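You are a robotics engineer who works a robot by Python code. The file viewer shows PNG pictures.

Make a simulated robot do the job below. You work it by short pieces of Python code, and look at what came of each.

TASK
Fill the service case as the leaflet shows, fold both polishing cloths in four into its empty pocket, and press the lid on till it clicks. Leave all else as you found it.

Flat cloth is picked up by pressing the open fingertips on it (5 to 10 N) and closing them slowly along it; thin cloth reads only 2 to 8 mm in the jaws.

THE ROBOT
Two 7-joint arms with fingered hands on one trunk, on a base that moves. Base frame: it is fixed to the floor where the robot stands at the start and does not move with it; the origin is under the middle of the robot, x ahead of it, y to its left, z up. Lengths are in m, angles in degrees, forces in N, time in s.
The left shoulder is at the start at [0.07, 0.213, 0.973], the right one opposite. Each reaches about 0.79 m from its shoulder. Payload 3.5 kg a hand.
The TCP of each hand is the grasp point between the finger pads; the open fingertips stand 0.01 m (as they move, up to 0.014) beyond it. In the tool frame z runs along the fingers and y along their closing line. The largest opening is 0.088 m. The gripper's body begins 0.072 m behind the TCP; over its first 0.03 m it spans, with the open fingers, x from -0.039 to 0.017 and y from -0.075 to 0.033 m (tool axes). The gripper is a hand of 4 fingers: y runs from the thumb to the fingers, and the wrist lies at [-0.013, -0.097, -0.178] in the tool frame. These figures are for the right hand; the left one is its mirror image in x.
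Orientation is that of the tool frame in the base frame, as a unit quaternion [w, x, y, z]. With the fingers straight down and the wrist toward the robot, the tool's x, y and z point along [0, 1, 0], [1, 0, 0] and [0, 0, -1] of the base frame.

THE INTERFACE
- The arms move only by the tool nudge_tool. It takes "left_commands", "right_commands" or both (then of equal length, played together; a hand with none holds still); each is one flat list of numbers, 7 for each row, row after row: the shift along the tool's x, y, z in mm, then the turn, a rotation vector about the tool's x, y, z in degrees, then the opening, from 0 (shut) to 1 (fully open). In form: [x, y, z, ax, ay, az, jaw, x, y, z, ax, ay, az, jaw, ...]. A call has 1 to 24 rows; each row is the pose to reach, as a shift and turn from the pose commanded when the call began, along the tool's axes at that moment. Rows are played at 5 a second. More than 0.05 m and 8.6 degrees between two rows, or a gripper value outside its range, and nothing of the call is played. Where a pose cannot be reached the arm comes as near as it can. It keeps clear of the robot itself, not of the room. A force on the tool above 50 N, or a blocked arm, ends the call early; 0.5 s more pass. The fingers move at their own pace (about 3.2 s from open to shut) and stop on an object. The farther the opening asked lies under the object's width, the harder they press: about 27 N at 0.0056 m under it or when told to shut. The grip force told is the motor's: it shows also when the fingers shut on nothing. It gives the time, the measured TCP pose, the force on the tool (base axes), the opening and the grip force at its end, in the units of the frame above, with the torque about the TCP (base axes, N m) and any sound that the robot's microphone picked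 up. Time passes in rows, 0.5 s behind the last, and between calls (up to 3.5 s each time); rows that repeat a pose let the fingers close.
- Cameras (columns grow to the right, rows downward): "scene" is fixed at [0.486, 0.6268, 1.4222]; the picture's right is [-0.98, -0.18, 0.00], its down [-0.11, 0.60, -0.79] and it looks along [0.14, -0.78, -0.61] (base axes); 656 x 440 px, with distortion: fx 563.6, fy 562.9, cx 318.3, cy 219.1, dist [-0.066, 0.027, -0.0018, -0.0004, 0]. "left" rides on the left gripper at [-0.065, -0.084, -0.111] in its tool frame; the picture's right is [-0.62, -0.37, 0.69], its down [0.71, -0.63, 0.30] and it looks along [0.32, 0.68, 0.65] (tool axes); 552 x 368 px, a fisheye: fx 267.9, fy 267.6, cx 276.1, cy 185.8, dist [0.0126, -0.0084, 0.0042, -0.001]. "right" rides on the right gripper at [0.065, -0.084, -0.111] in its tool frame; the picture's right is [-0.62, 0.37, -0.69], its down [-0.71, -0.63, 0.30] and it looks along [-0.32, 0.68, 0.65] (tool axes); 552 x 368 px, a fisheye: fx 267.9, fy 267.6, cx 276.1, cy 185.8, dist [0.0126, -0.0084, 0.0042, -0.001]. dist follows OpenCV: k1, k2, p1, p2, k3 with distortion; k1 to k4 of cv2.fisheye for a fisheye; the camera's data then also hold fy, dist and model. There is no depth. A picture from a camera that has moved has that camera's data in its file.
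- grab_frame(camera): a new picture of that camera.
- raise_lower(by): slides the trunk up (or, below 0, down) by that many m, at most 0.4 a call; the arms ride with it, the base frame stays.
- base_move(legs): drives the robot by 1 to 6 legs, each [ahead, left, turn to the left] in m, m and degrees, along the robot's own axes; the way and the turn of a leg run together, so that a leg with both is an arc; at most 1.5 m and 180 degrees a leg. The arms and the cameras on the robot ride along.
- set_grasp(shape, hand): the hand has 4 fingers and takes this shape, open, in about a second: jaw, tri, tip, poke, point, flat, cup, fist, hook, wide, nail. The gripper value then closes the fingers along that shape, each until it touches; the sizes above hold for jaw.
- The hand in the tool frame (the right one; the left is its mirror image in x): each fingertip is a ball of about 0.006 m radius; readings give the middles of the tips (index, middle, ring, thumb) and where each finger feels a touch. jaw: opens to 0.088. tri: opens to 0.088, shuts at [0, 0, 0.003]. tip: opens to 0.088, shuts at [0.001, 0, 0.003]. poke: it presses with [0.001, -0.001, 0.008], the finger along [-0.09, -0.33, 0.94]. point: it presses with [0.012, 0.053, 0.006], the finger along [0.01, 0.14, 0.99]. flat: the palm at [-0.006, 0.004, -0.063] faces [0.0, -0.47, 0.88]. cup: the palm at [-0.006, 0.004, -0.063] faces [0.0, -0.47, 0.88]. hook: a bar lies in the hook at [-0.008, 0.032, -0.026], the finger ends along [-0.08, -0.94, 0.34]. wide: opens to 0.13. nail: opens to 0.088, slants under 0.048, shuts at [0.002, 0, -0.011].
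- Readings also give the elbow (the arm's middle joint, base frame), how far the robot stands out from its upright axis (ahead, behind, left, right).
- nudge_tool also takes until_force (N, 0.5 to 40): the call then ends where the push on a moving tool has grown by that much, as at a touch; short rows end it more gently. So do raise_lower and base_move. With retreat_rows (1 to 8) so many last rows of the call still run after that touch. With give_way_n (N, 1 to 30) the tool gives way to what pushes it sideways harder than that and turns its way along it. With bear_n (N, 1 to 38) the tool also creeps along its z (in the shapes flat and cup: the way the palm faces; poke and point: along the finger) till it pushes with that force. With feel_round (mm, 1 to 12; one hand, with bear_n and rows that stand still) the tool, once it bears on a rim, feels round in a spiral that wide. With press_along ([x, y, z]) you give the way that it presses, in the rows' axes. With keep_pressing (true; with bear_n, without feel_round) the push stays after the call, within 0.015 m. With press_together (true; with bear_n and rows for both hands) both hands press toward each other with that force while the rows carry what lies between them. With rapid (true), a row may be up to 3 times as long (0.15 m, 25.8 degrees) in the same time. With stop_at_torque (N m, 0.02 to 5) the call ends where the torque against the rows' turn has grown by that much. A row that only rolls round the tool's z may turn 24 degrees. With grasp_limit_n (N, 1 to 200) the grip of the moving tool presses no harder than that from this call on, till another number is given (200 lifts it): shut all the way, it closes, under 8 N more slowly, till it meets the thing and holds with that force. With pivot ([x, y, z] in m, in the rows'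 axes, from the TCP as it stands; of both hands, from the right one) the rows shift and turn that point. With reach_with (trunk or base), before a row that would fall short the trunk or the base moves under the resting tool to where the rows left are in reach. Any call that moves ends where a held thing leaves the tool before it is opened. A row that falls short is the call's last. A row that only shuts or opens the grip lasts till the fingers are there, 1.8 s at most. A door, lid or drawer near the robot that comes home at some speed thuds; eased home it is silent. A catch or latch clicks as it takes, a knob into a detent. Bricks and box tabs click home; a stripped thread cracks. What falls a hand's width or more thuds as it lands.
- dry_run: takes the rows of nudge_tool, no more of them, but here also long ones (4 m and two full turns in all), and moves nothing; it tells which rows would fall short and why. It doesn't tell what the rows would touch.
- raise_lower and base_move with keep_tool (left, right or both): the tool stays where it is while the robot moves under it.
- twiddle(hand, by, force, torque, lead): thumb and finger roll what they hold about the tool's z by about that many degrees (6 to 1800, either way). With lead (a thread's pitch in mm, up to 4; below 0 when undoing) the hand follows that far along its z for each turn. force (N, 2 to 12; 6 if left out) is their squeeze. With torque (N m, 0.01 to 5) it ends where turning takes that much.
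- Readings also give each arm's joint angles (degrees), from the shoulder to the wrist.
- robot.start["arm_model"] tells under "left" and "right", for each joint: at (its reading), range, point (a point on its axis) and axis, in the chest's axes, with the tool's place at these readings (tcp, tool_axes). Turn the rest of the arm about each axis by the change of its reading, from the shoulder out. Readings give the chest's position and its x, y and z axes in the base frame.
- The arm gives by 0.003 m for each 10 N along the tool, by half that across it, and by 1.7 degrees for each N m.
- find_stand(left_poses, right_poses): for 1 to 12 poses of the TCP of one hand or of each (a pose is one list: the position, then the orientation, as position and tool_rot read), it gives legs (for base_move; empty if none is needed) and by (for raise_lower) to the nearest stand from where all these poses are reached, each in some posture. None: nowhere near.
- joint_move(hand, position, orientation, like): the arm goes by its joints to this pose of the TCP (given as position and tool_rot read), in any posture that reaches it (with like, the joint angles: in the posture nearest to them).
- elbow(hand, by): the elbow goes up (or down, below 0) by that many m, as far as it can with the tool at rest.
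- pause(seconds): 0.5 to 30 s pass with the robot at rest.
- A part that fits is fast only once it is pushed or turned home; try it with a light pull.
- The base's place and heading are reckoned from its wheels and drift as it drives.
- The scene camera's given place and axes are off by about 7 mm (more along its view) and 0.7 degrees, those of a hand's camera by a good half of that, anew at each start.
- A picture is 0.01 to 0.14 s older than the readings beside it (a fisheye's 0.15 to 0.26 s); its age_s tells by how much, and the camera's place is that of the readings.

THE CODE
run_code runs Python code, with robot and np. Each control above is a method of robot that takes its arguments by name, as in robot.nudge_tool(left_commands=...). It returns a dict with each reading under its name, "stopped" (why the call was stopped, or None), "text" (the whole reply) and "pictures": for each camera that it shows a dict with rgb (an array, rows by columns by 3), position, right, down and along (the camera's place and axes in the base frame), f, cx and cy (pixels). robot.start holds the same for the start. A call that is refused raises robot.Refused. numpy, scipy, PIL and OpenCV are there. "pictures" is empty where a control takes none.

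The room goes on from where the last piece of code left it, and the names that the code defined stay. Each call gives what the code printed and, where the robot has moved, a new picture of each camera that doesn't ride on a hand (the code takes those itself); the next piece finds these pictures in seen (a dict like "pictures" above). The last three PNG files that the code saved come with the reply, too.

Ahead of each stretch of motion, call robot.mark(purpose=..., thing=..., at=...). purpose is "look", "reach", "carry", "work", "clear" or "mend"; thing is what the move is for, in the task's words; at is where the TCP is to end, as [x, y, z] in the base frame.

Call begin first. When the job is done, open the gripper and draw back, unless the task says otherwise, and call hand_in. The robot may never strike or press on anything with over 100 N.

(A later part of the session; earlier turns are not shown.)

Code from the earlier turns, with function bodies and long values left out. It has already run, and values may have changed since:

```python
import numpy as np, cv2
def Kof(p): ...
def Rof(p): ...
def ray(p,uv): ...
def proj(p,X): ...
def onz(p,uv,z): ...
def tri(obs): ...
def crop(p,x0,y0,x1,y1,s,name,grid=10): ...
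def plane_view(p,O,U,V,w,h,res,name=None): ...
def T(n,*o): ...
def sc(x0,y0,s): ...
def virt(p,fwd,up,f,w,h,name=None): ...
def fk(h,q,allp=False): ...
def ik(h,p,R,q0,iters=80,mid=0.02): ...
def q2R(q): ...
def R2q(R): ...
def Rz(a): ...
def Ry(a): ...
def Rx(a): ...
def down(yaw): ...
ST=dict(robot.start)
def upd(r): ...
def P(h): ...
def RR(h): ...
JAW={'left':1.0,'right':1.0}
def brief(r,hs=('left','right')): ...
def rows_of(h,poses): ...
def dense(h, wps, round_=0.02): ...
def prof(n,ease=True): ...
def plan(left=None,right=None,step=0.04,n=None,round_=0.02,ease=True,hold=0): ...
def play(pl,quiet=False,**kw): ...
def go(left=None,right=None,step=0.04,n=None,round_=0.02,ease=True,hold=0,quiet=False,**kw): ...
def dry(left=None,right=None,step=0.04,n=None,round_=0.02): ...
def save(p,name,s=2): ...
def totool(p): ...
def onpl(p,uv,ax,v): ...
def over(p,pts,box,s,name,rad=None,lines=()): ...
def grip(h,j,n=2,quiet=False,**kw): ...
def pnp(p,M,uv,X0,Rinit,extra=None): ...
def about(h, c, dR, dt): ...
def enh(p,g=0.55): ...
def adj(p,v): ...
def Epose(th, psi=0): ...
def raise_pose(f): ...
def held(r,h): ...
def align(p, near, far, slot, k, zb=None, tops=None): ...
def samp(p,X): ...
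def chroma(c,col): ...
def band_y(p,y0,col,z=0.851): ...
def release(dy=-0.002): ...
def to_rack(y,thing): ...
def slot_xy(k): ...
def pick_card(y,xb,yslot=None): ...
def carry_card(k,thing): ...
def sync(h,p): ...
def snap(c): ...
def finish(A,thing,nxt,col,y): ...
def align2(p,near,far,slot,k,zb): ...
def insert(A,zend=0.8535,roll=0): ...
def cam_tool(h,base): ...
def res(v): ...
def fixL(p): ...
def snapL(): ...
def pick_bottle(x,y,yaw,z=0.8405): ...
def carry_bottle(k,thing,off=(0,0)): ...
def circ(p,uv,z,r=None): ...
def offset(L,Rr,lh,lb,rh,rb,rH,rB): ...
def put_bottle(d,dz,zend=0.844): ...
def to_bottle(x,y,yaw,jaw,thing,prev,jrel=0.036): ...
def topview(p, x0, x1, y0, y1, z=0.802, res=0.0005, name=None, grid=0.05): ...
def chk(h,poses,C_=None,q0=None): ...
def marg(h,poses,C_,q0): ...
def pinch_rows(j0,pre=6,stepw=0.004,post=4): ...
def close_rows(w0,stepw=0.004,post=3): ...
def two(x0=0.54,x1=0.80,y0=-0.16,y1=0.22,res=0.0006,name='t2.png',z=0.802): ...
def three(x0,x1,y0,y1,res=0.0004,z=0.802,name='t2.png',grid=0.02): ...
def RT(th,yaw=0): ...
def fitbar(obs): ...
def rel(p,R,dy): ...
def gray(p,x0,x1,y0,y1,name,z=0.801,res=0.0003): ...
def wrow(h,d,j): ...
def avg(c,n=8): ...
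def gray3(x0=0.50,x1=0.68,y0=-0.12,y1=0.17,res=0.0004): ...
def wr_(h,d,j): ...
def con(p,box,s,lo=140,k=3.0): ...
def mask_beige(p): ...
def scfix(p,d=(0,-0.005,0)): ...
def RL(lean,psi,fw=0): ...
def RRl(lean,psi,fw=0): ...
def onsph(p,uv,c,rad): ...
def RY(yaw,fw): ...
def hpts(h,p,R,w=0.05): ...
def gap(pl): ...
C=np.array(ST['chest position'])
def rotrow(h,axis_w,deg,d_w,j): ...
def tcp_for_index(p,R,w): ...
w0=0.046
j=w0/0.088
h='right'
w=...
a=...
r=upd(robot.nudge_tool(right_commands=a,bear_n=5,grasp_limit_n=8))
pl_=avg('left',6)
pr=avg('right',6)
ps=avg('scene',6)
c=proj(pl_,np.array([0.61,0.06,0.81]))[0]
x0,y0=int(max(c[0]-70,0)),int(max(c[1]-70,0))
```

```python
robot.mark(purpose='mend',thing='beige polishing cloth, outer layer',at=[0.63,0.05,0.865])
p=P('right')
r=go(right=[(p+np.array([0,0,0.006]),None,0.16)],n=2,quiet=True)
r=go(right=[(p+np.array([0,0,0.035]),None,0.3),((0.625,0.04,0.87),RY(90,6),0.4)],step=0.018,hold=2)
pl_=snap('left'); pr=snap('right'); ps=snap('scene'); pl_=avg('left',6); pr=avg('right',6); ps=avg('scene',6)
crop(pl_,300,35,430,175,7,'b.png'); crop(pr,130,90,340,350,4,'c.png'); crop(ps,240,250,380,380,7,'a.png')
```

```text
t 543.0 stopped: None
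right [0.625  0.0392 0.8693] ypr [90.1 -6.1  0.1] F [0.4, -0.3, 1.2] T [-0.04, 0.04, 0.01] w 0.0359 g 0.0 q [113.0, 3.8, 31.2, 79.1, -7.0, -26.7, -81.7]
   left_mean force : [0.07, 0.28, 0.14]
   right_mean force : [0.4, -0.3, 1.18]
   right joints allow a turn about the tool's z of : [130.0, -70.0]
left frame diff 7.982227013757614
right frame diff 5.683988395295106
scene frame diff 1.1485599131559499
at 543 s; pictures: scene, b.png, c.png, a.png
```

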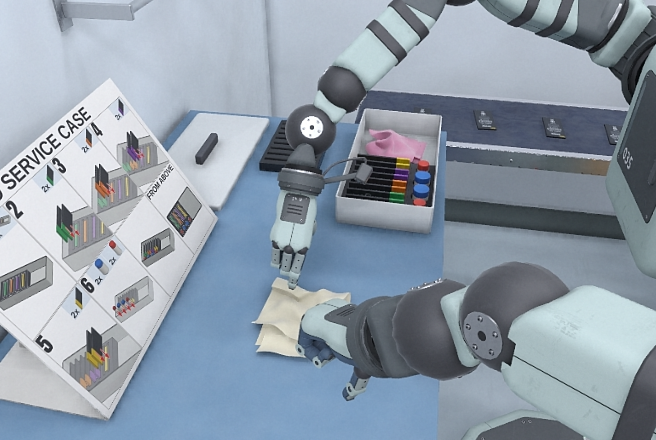

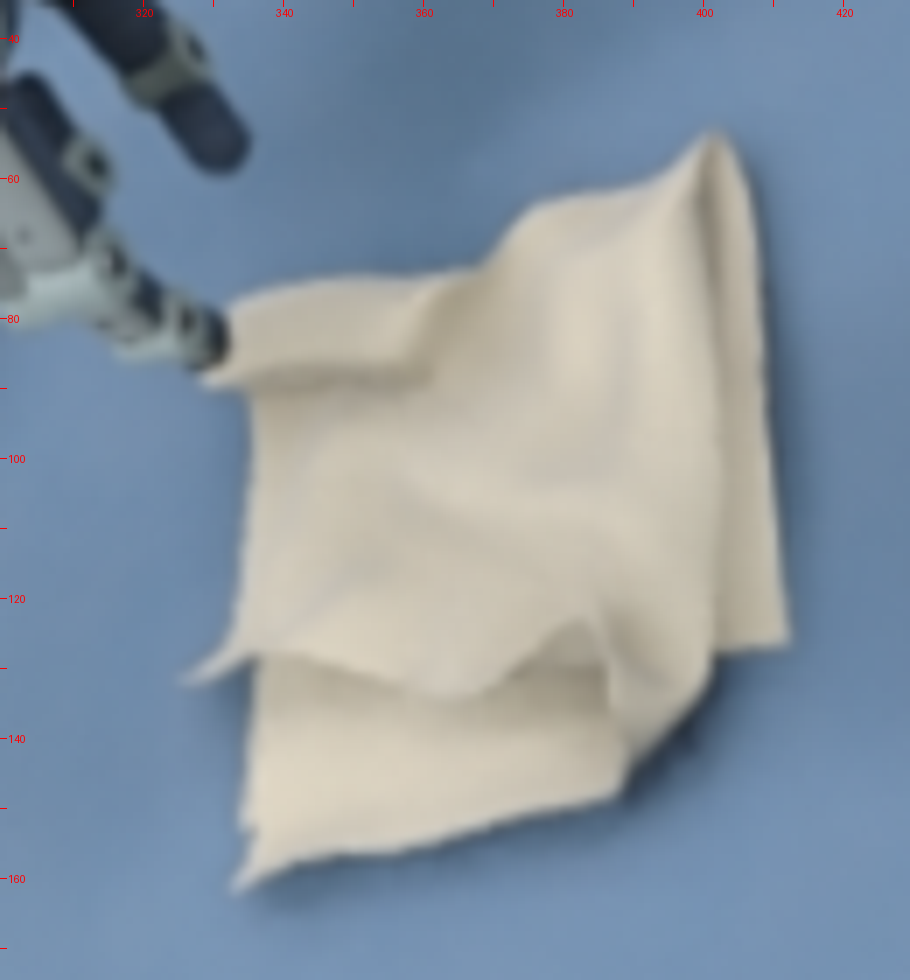

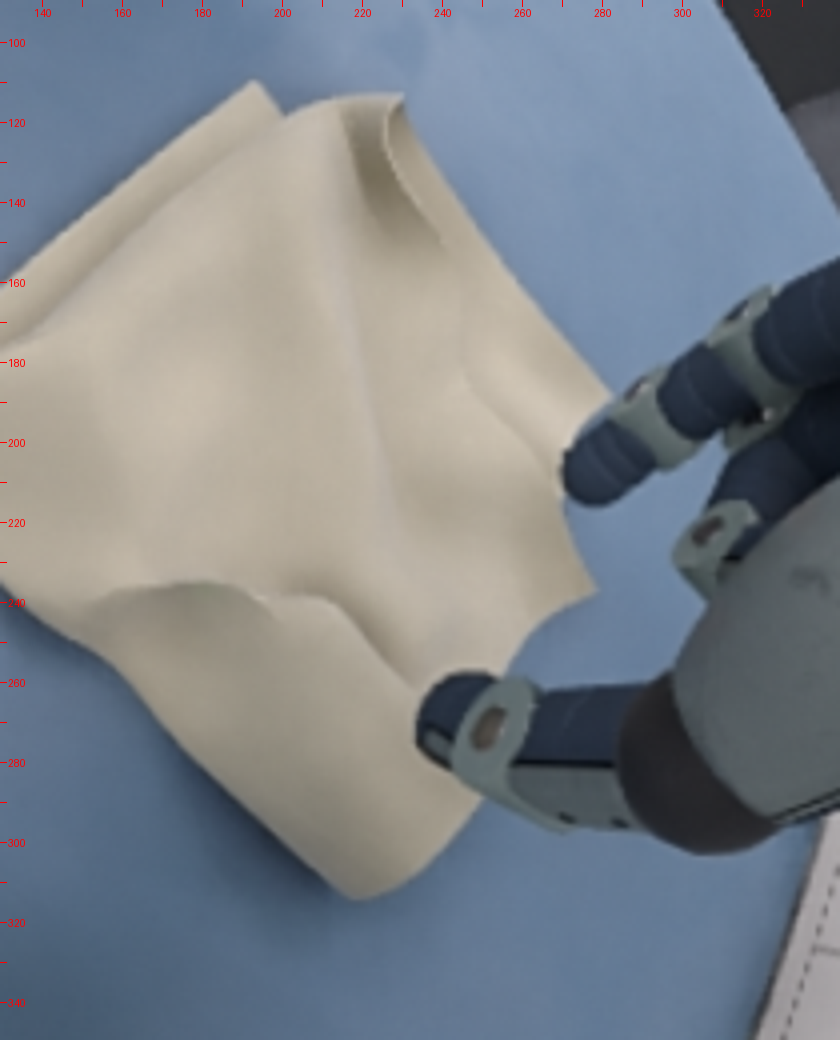

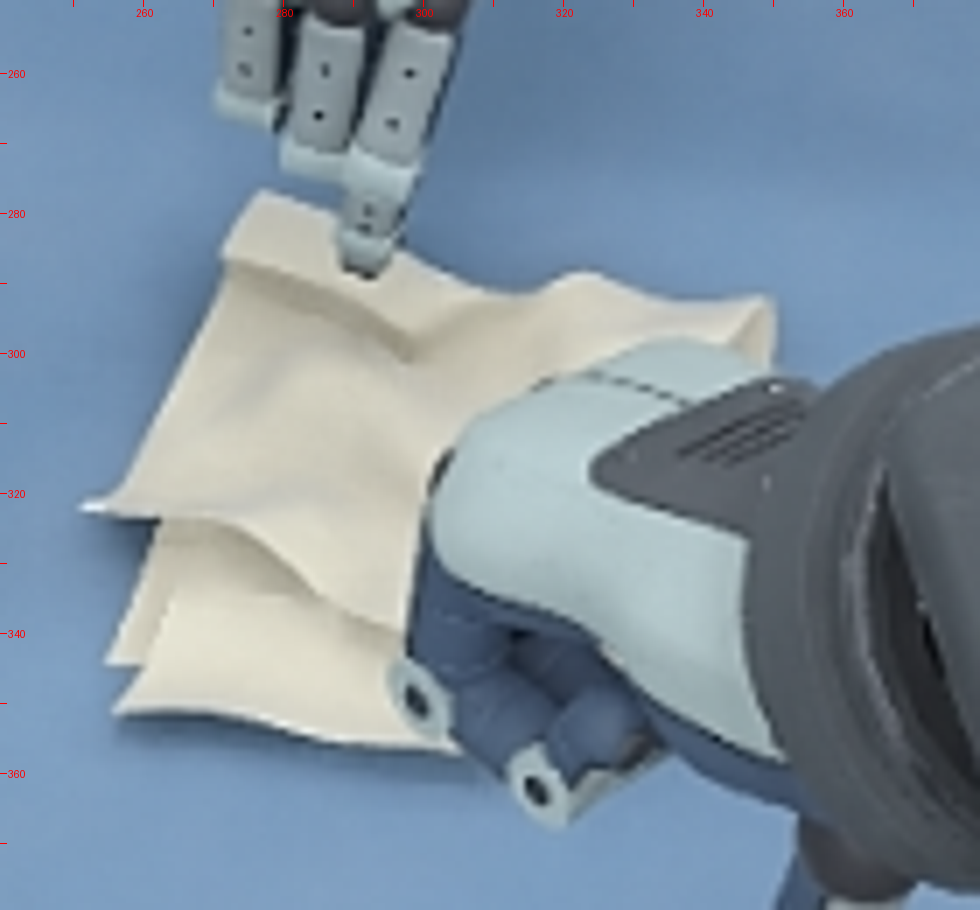

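```python
S=scfix(ps,(0,-0.007,0))
for k,(s,l,r_) in {'D':((250.5,322),(325.5,132.5),(279,237.5)),'foldfar':((277,276.5),(333,77),(222,314)),'pleat_in':((298.5,301),(361,88.5),(212,239)),'M':(None,(412,127),(193,109.5)),'Mp':(None,(388,148),(230,113))}.items():
    obs=[(pl_,l),(pr,r_)]+([(S,s)] if s else [])
    X,e=tri(obs); print(k,X.round(4),e)
print('B',tri([(S,(255.5,351.5)),(pl_,(332.5,162))]),'A',onz(S,(254.5,344.5),0.803))
three(0.52,0.70,-0.04,0.16,res=0.0004,z=0.81)
```

```text
D [0.6791 0.0923 0.8119] [array([-1.3,  2.3]), array([-2.4, -0.1]), array([ 1. , -1.9])]
foldfar [0.6617 0.0015 0.8199] [array([1.2, 1.5]), array([1.8, 0.8]), array([ 0.7, -1.4])]
pleat_in [0.6197 0.04   0.8124] [array([-3.4,  2.5]), array([-6.8, -2.5]), array([ 0.7, -1.5])]
M [0.5447 0.1153 0.8029] [array([-0.6,  0.2]), array([-0.7, -0.4])]
Mp [0.5684 0.1401 0.8136] [array([ 0.7, -0.2]), array([0.8, 0.3])]
B (array([0.6615, 0.138 , 0.8044]), [array([-0.1, -1.9]), array([0.9, 1.6])]) A [[0.6655 0.1282 0.803 ]]
at 543 s; pictures: t2.png
```

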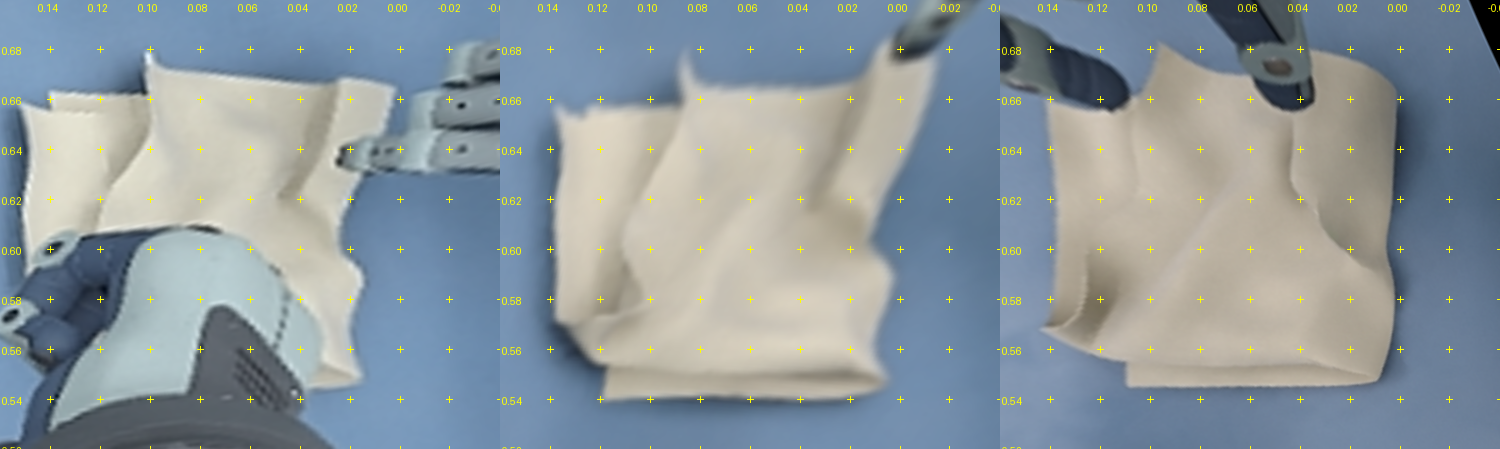

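```python
R1=RY(100,4); s0=np.array([0.648,0.068,0.8145])
robot.mark(purpose='mend',thing='beige polishing cloth, outer layer',at=[0.638,0.10,0.813])
r=go(right=[(s0+np.array([0,0,0.03]),R1,0.1),(s0,R1,0.1)],step=0.02,round_=0.012,quiet=True)
r=grip('right',0.1,n=3,bear_n=2.6,quiet=True); print(P('right'),ST['right_ft_force'])
rows=[]
for k in range(1,9): rows+=wrow('right',np.array([-0.010,0.031,0])*k/8,0.1)
r=upd(robot.nudge_tool(right_commands=rows,bear_n=2.6)); brief(r,('right',))
p=P('right')
r=go(right=[(p+np.array([0,0,0.03]),None,0.15),((0.62,0.04,0.865),RY(90,6),0.4)],step=0.022,hold=2)
pl_=snap('left'); pr=snap('right'); ps=snap('scene'); pl_=avg('left',6); pr=avg('right',6); ps=avg('scene',6)
crop(pl_,300,35,430,175,7,'b.png'); crop(pr,110,90,340,350,4,'c.png'); crop(ps,240,250,380,380,7,'a.png')
```

```text
[0.6491 0.0689 0.814 ] [0.2, -0.2, 1.4]
t 547.8 stopped: None
right [0.6391 0.0996 0.8129] ypr [99.9 -3.9 -0.1] F [0.8, -1.0, 3.9] T [-0.06, 0.0, -0.01] w 0.0096 g 0.1 q [95.9, -9.2, 30.9, 49.5, -8.7, -42.2, -84.1]
   right joints allow a turn about the tool's z of : [120.0, -20.0]
t 549.6 stopped: None
right [0.6194 0.0401 0.8647] ypr [90.  -6.1 -0.1] F [0.3, -0.1, 1.0] T [-0.05, 0.03, 0.0] w 0.034 g 0.0 q [113.5, 2.9, 29.5, 80.5, -8.8, -25.1, -80.6]
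   left_mean force : [0.09, 0.34, 0.14]
   right_mean force : [0.25, -0.12, 1.14]
   right joints allow a turn about the tool's z of : [130.0, -70.0]
left frame diff 1.157308404221802
right frame diff 1.8794863211510187
scene frame diff 1.1498440964523282
at 550 s; pictures: scene, b.png, c.png, a.png
```

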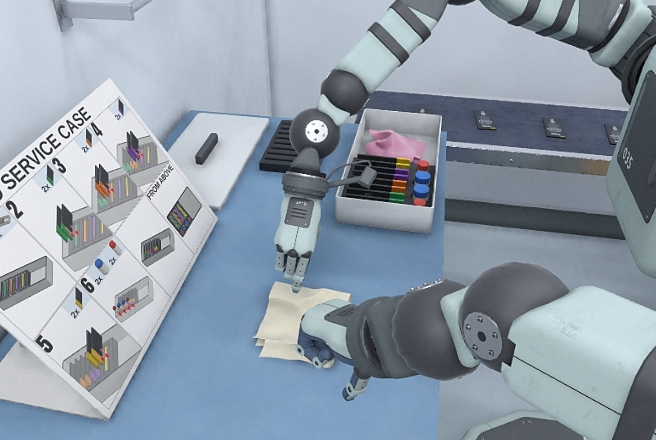

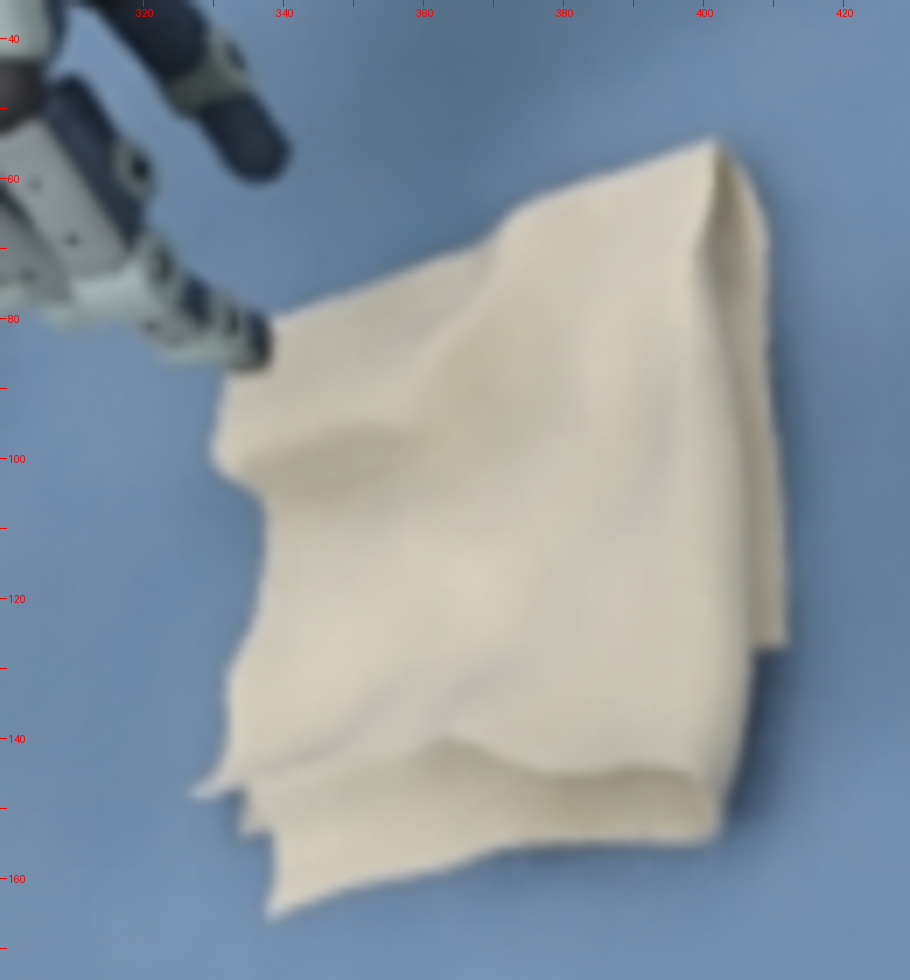

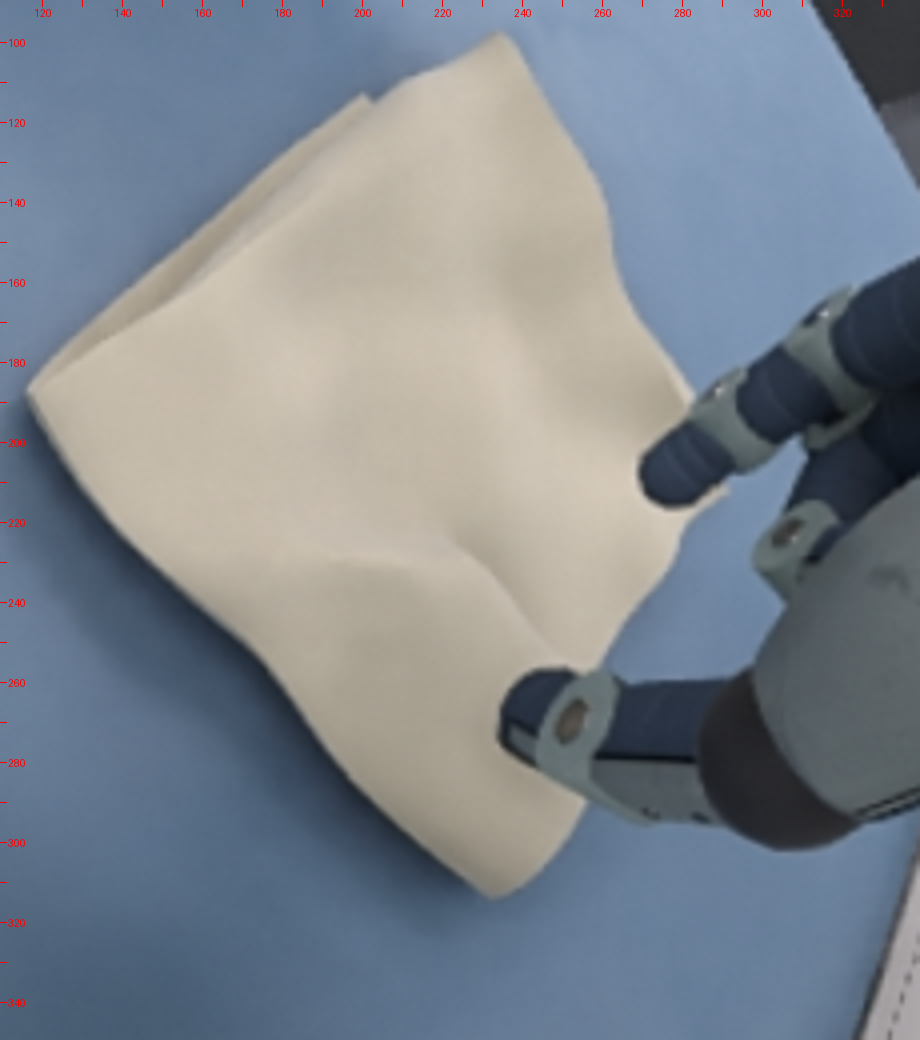

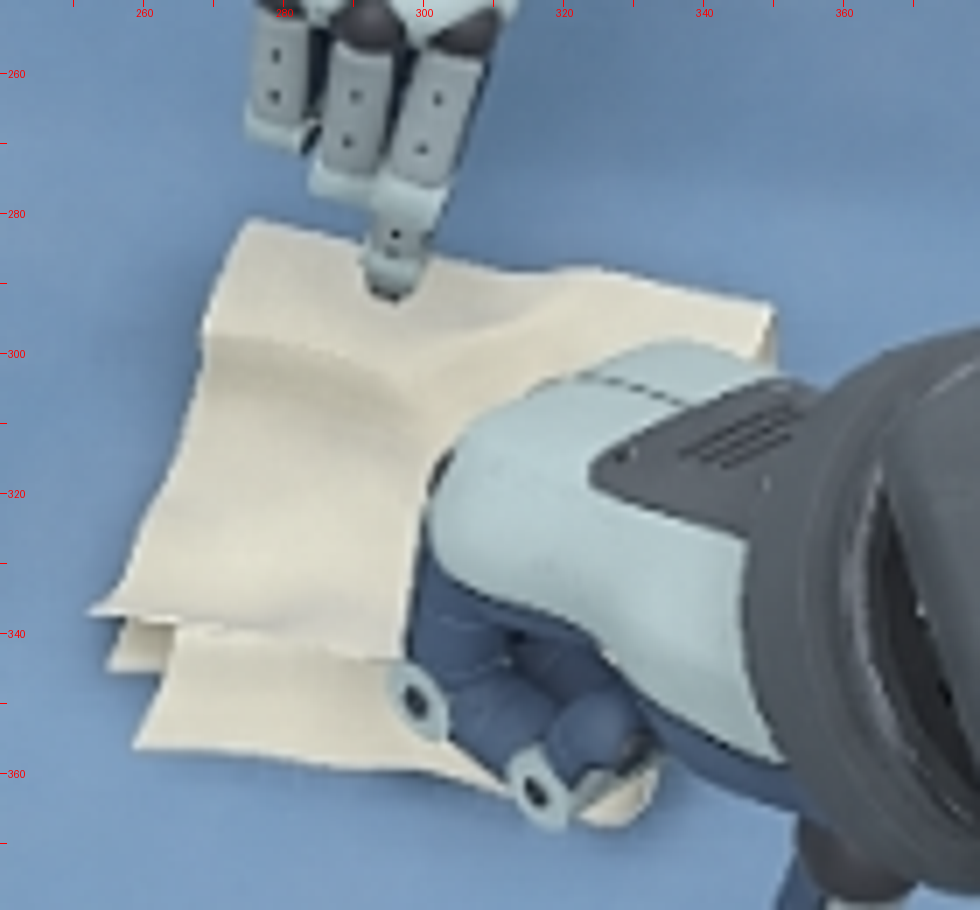

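```python
print([onz(pr,uv,0.810).round(3) for uv in [(117,187),(140,222),(175,255),(200,287),(233,314)]])
w0=0.046; j=w0/0.088; RRc=Rx(2)@RY(90,6)
g=np.array([0.603,0.020,0.815])
robot.mark(purpose='reach',thing='beige polishing cloth, folded',at=[0.603,0.02,0.812])
r=go(right=[(g+np.array([0,0,0.028]),RRc,j),(g,RRc,j)],step=0.018,round_=0.01,quiet=True)
r=grip('right',j,n=6,bear_n=8,grasp_limit_n=8.5)
pr=snap('right'); pr=avg('right',3); crop(pr,140,80,360,350,3,'c.png')
```

```text
[array([[0.546, 0.017, 0.81 ]]), array([[0.571, 0.013, 0.81 ]]), array([[0.603, 0.014, 0.81 ]]), array([[0.631, 0.009, 0.81 ]]), array([[0.667, 0.009, 0.81 ]])]
t 552.3 stopped: None
right [0.6041 0.0213 0.8117] ypr [90.  -6.   2.1] F [-0.4, -1.0, 7.0] T [-0.14, 0.04, 0.02] w 0.0459 g 0.0 q [107.1, 5.3, 26.5, 81.9, -13.0, -19.9, -85.5]
   left_mean force : [0.12, 0.3, 0.08]
   right_mean force : [-0.03, -0.81, 5.41]
   right_touch : [None, None, None, [0.003, -0.0338, 0.0089]]
   right joints allow a turn about the tool's z of : [140.0, -90.0]
[[[0.0, 0.0284, 0.003], [-0.0067, -0.0028, -0.0399], [-0.0206, -0.0062, -0.0477], [0.0003, -0.0306, 0.0018]]]
right frame diff 5.892369315795001
at 552 s; pictures: scene, c.png
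```

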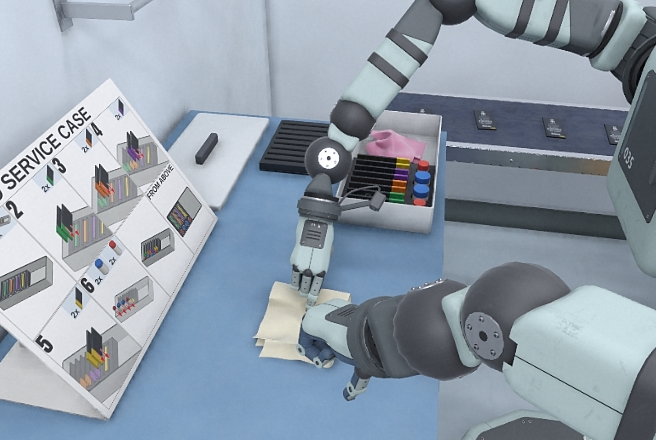

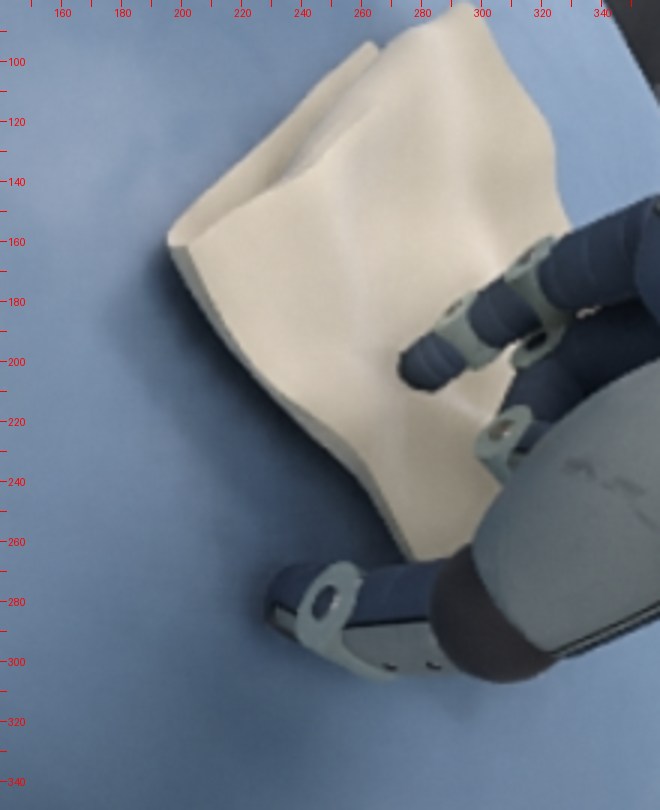

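```python
a=[]; t0=np.degrees(np.arctan(2.1/(w0*1000+12)))
for w in (0.042,0.038,0.034,0.030,0.026,0.022):
    tl=np.degrees(np.arctan(2.2/(w*1000+12)))-t0
    a+=rotrow('right',[1,0,0],tl,[0,(w0-w)/2,0],w/0.088)
r=upd(robot.nudge_tool(right_commands=a,bear_n=7,grasp_limit_n=8.5)); JAW['right']=0.022/0.088; brief(r,('right',))
pr=snap('right'); pl_=snap('left'); pr=avg('right',3); pl_=avg('left',3); crop(pr,140,80,360,350,3,'c.png'); crop(pl_,300,35,430,175,6,'b.png')
```

```text
t 554.0 stopped: None
right [0.6046 0.0313 0.811 ] ypr [89.8 -5.9  3.4] F [-1.0, -3.9, 8.6] T [-0.17, 0.02, -0.02] w 0.0181 g 2.6 q [106.0, 4.9, 27.4, 80.8, -13.6, -19.7, -85.0]
   right_touch : [None, None, None, [0.0034, -0.0149, 0.0093]]
   right joints allow a turn about the tool's z of : [140.0, -80.0]
right frame diff 1.3880405245746692
left frame diff 0.9458129857172863
at 554 s; pictures: scene, c.png, b.png
```

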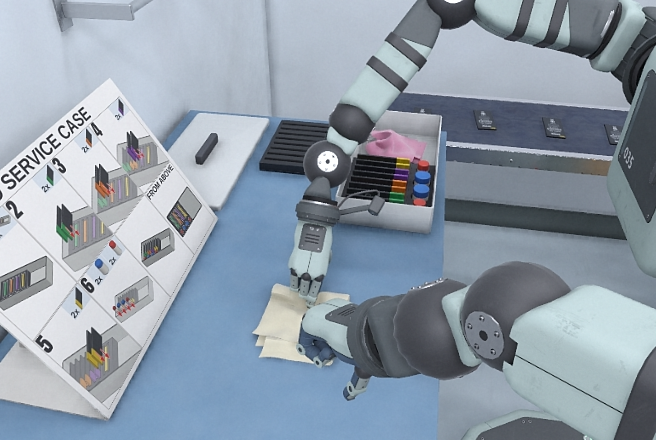

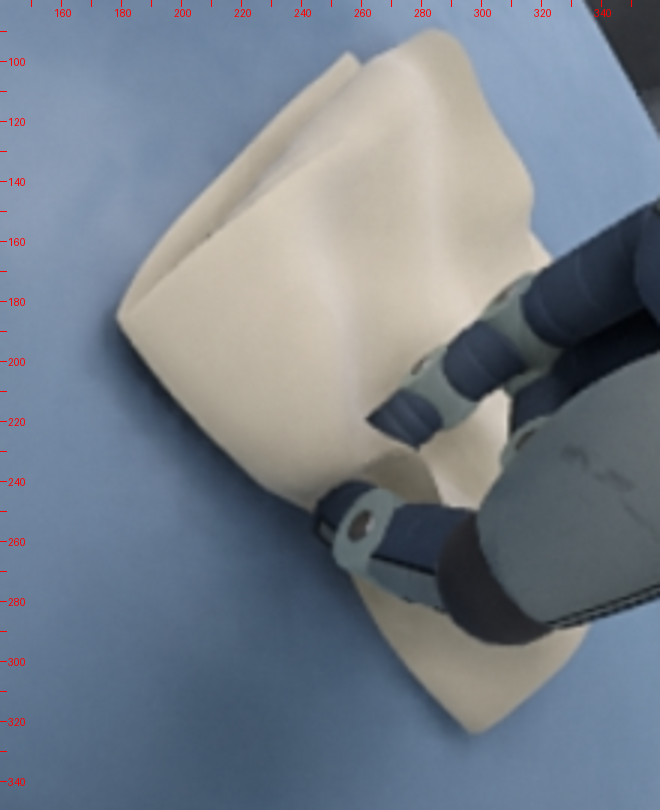

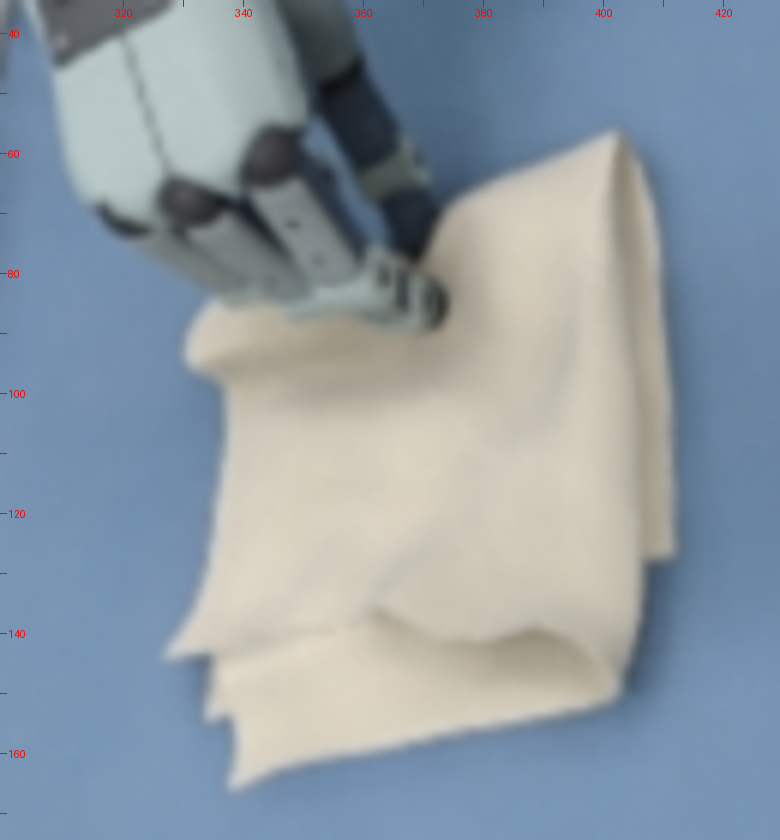

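```python
a=rotrow('right',[1,0,0],0.7,[0,0.002,0],0.014/0.088)+rotrow('right',[1,0,0],1.5,[0,0.004,0],0.0)*3
r=upd(robot.nudge_tool(right_commands=a,bear_n=6,grasp_limit_n=8.5)); JAW['right']=0.0; brief(r,('right',)); print(ST['right_fingertips'])
robot.mark(purpose='carry',thing='beige polishing cloth, folded',at=[0.505,-0.47,0.85])
p=P('right')
if ST['right_width']>0.003:
    r=go(right=[(p+np.array([0,0.003,0.02]),None,0.0),(p+np.array([0,0.018,0.05]),RY(90,6),0.0)],step=0.014,hold=1)
pr=snap('right'); pl_=snap('left'); ps=snap('scene'); pr=avg('right',3); pl_=avg('left',3); ps=avg('scene',3); crop(pr,140,80,360,350,3,'c.png'); crop(pl_,290,25,430,175,6,'b.png'); crop(ps,240,250,380,380,6,'a.png')
```

```text
t 555.6 stopped: None
right [0.6043 0.0364 0.8135] ypr [90.2 -6.1  5.2] F [-0.5, -2.5, 7.2] T [-0.16, 0.04, 0.0] w 0.0033 g 3.8 q [105.5, 5.5, 27.8, 80.9, -14.9, -19.5, -85.4]
   left_mean force : [0.11, 0.31, -0.05]
   right_mean force : [-0.42, -2.56, 6.38]
   right_touch : [None, None, None, [0.0033, -0.0217, 0.0104]]
   right joints allow a turn about the tool's z of : [140.0, -80.0]
[[0.0023, 0.0011, 0.0031], [-0.0074, -0.0032, -0.0404], [-0.0211, -0.0055, -0.0473], [-0.0006, -0.0173, 0.0029]]
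t 557.4 stopped: None
right [0.6039 0.0547 0.8611] ypr [89.9 -5.8  0.1] F [0.1, -0.5, 0.8] T [0.0, 0.01, 0.0] w 0.0 g 8.2 q [114.3, 1.1, 29.6, 83.3, -9.2, -22.0, -78.8]
   right joints allow a turn about the tool's z of : [130.0, -80.0]
right frame diff 18.63489813064482
left frame diff 8.680156807918504
scene frame diff 1.2205804231337767
at 558 s; pictures: scene, c.png, b.png, a.png
```

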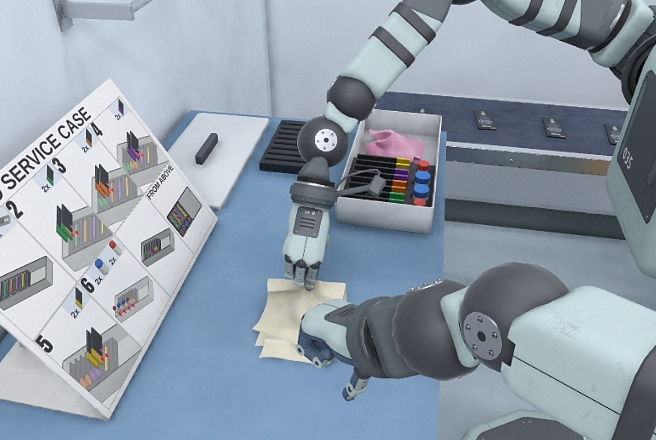

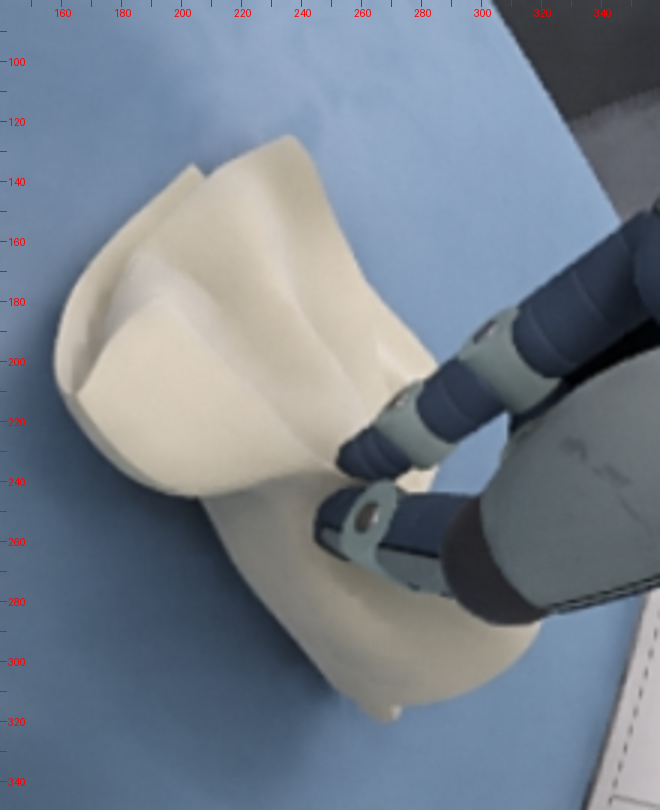

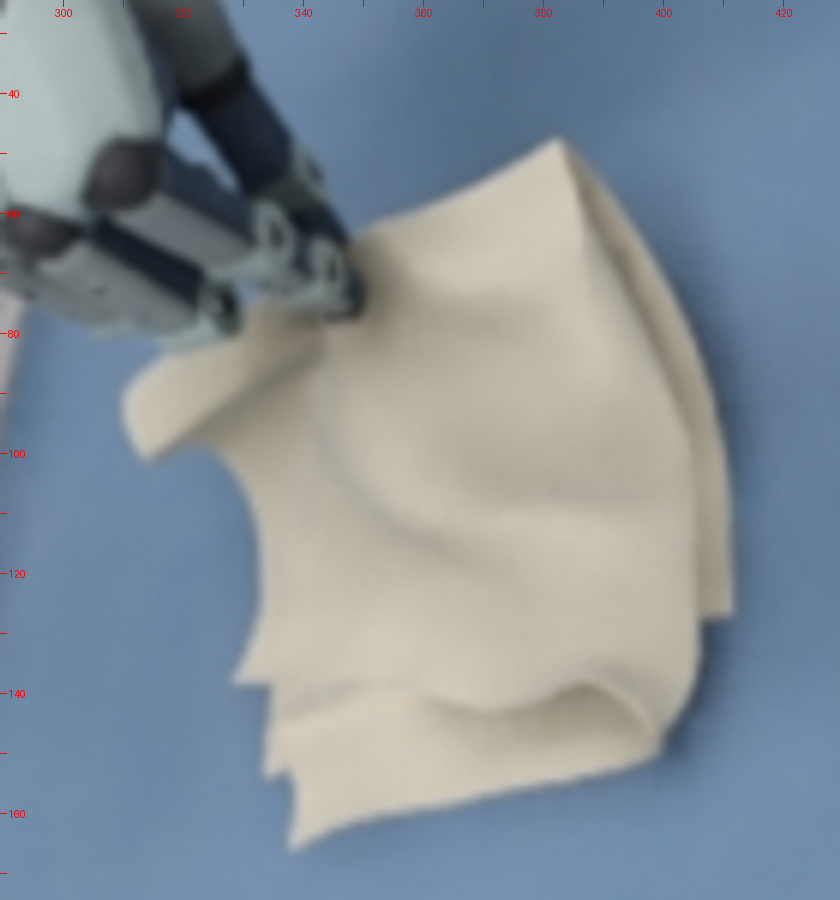

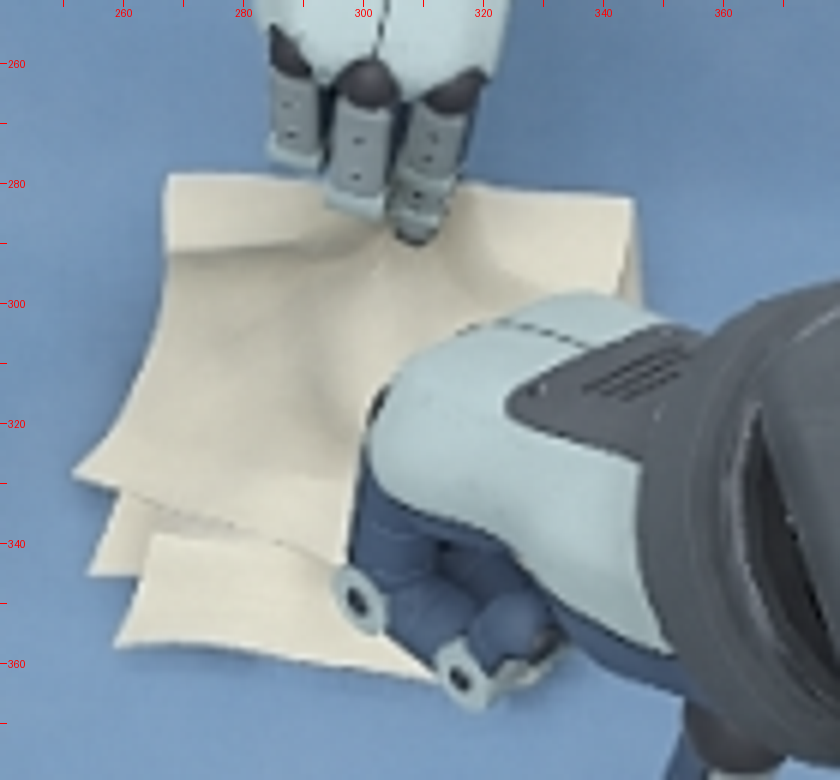

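```python
robot.mark(purpose='mend',thing='beige polishing cloth, folded',at=[0.604,0.022,0.818])
r=go(right=[((0.604,0.040,0.835),RY(90,6),0.0),((0.604,0.024,0.819),RY(90,6),0.0)],step=0.013,quiet=True)
p=P('right')
r=go(right=[(p+np.array([0,-0.004,0.002]),None,0.25)],n=3,hold=1,quiet=True)
robot.mark(purpose='reach',thing='beige polishing cloth, folded',at=[0.56,0.068,0.865])
r=go(right=[(p+np.array([0,-0.006,0.04]),None,0.35),((0.575,0.055,0.875),RY(35,6),0.5),((0.56,0.068,0.865),RY(0,4),0.52)],step=0.035,hold=1)
pr=snap('right'); pl_=snap('left'); ps=snap('scene'); pr=avg('right',4); pl_=avg('left',4); ps=avg('scene',4); save(pr,'c.png'); crop(pl_,290,25,430,175,6,'b.png'); three(0.52,0.70,-0.02,0.17,res=0.0004,z=0.808)
```

```text
t 564.7 stopped: None
right [0.5591 0.068  0.8653] ypr [ 0.2 -4.2 -0.2] F [0.1, -0.2, 1.1] T [0.01, 0.09, 0.0] w 0.0444 g 0.1 q [116.3, -14.4, 53.7, 101.5, 60.3, 20.6, 24.6]
   right joints allow a turn about the tool's z of : [20.0, -180.0]
right frame diff 8.566044423440454
left frame diff 14.784751759084227
scene frame diff 1.1511144216555802
at 565 s; pictures: scene, c.png, b.png, t2.png
```

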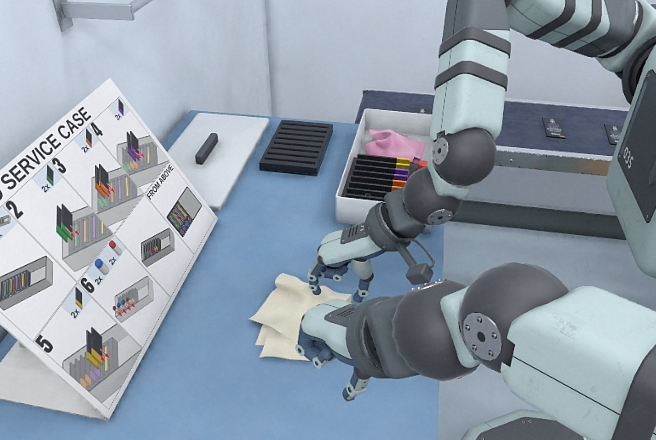

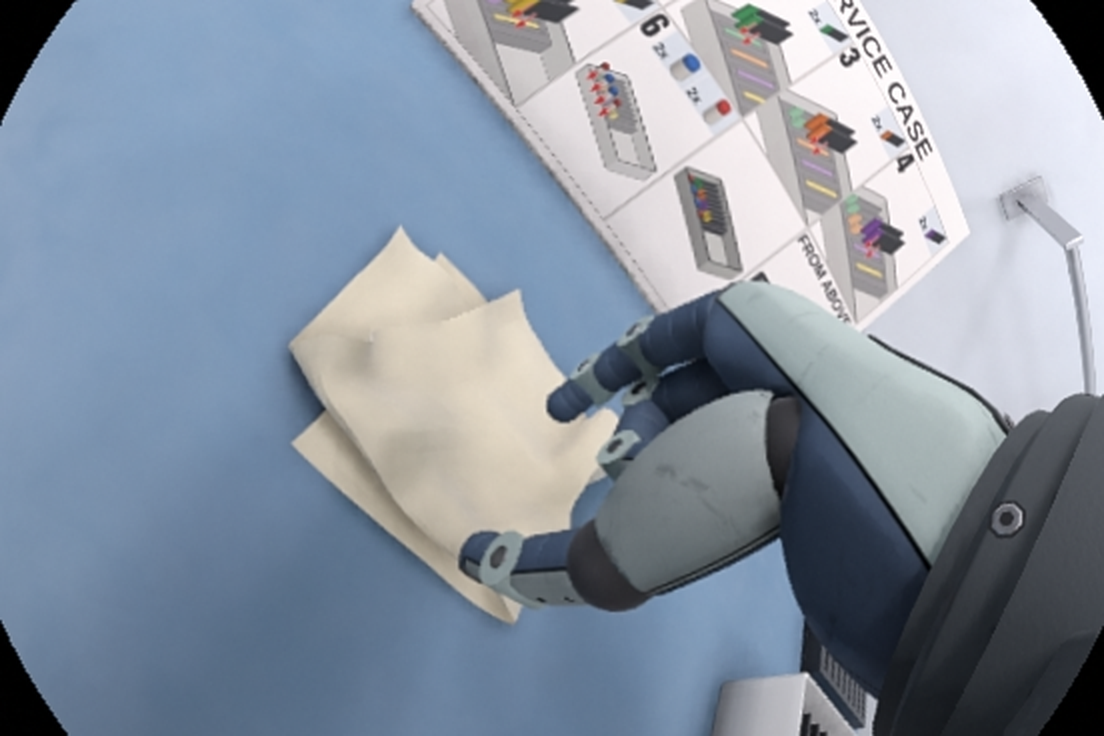

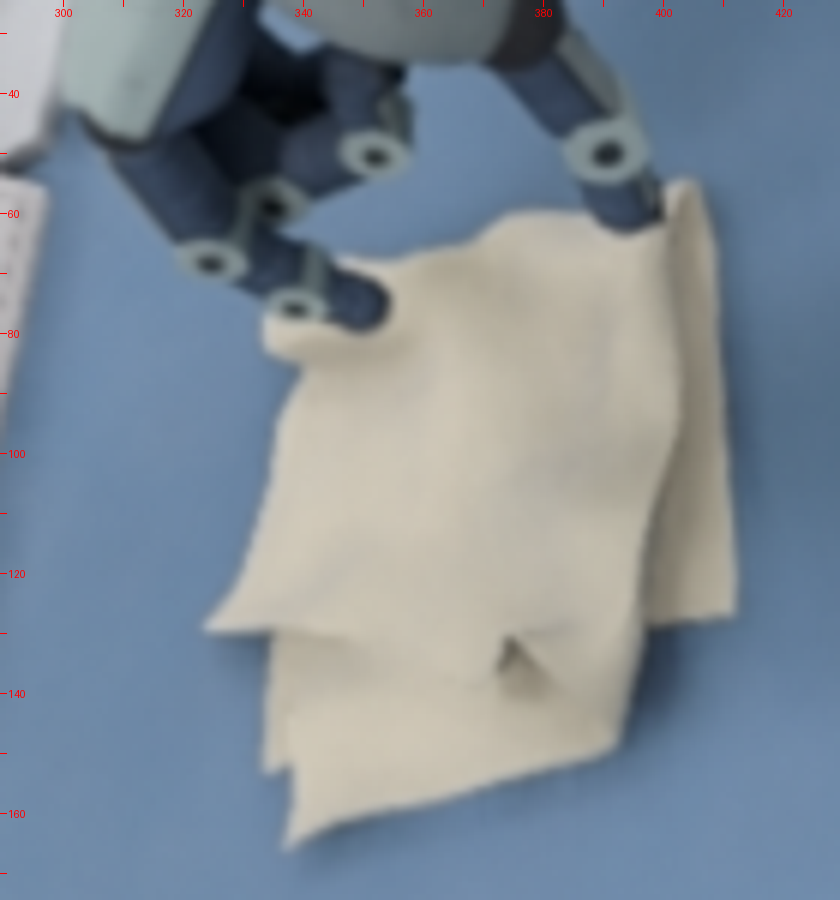

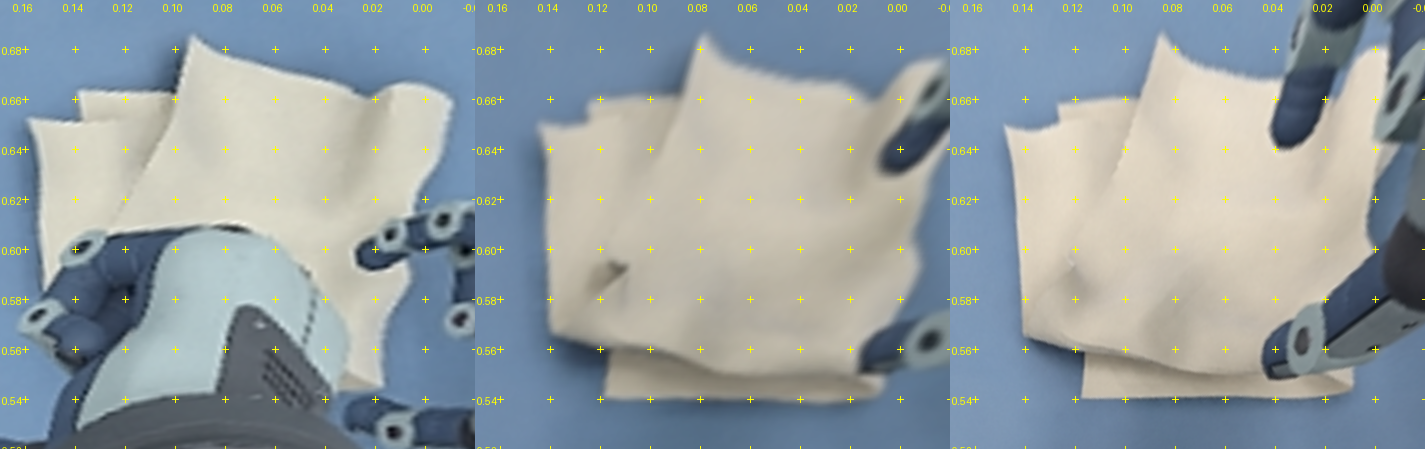

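```python
for lean in (0,10,18):
    print(lean,marg('right',[((0.616,0.133,0.84),RRl(lean,0)),((0.616,0.133,0.812),RRl(lean,0)),((0.622,0.108,0.812),RRl(lean,0)),((0.652,0.055,0.813),RRl(lean,10))],C,ST['right_joint angles']))
```

```text
0 (np.float64(5.3), (0, 1), -18)
10 (np.float64(13.9), (0, 1), -9)
18 (np.float64(19.9), (0, 1), -3)
at 565 s; pictures: none, as the robot has not moved
```

```python
R1=RRl(12,0); j=0.04/0.088; s0=np.array([0.616,0.134,0.8135])
robot.mark(purpose='mend',thing='beige polishing cloth, inner layer',at=[0.622,0.109,0.812])
pl=plan(left=[((0.50,0.37,0.98),RY(-25,10),0.5)],right=[(s0+np.array([0,0,0.035]),R1,j),(s0,R1,j)],step=0.025,round_=0.012)
print(gap(pl).min(),marg('left',[(p,R) for p,R,_ in pl['left']],C,ST['left_joint angles']))
r=play(pl,quiet=True)
r=grip('right',j,n=5,bear_n=2.6,quiet=True); print(P('right'),ST['right_ft_force'],ST['right_torque'])
rows=[]
for k in range(1,8): rows+=wrow('right',np.array([0.006,-0.025,0.0015])*k/7,j)
r=upd(robot.nudge_tool(right_commands=rows,bear_n=2.4)); brief(r,('right',))
p=P('right')
r=go(right=[(p+np.array([0,0,0.03]),None,j),((0.64,0.07,0.86),RRl(10,0),0.2)],step=0.022,hold=2)
pr=snap('right'); pl_=snap('left'); ps=snap('scene'); pr=avg('right',4); pl_=avg('left',4); ps=avg('scene',4); save(pr,'c.png'); crop(ps,240,250,380,380,6,'a.png'); three(0.52,0.70,-0.02,0.17,res=0.0004,z=0.808)
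```

```text
0.085 (np.float64(15.4), (3, 3), 80)
[0.6167 0.1353 0.8119] [0.5, -0.5, 1.2] [0.02, 0.11, 0.05]
t 569.7 stopped: None
right [0.6224 0.1126 0.8115] ypr [ 0.   0.  12.3] F [-0.3, 2.1, 6.1] T [0.04, 0.0, 0.08] w 0.0374 g 0.0 q [103.4, -12.3, 47.2, 80.2, 39.1, 18.2, 9.3]
   right joints allow a turn about the tool's z of : [30.0, -120.0]
t 571.6 stopped: None
right [0.6405 0.0678 0.8583] ypr [-0.1  0.2  9.7] F [0.4, -0.4, 0.8] T [0.02, 0.08, 0.03] w 0.0196 g 2.0 q [111.4, -5.8, 47.6, 86.2, 40.2, 13.5, 6.9]
   left_mean force : [0.13, 0.2, -0.11]
   right_mean force : [0.39, -0.42, 0.81]
   right joints allow a turn about the tool's z of : [40.0, -120.0]
right frame diff 4.387318512392355
left frame diff 12.13477670132325
scene frame diff 1.1518396618625277
at 572 s; pictures: scene, c.png, a.png, t2.png
```

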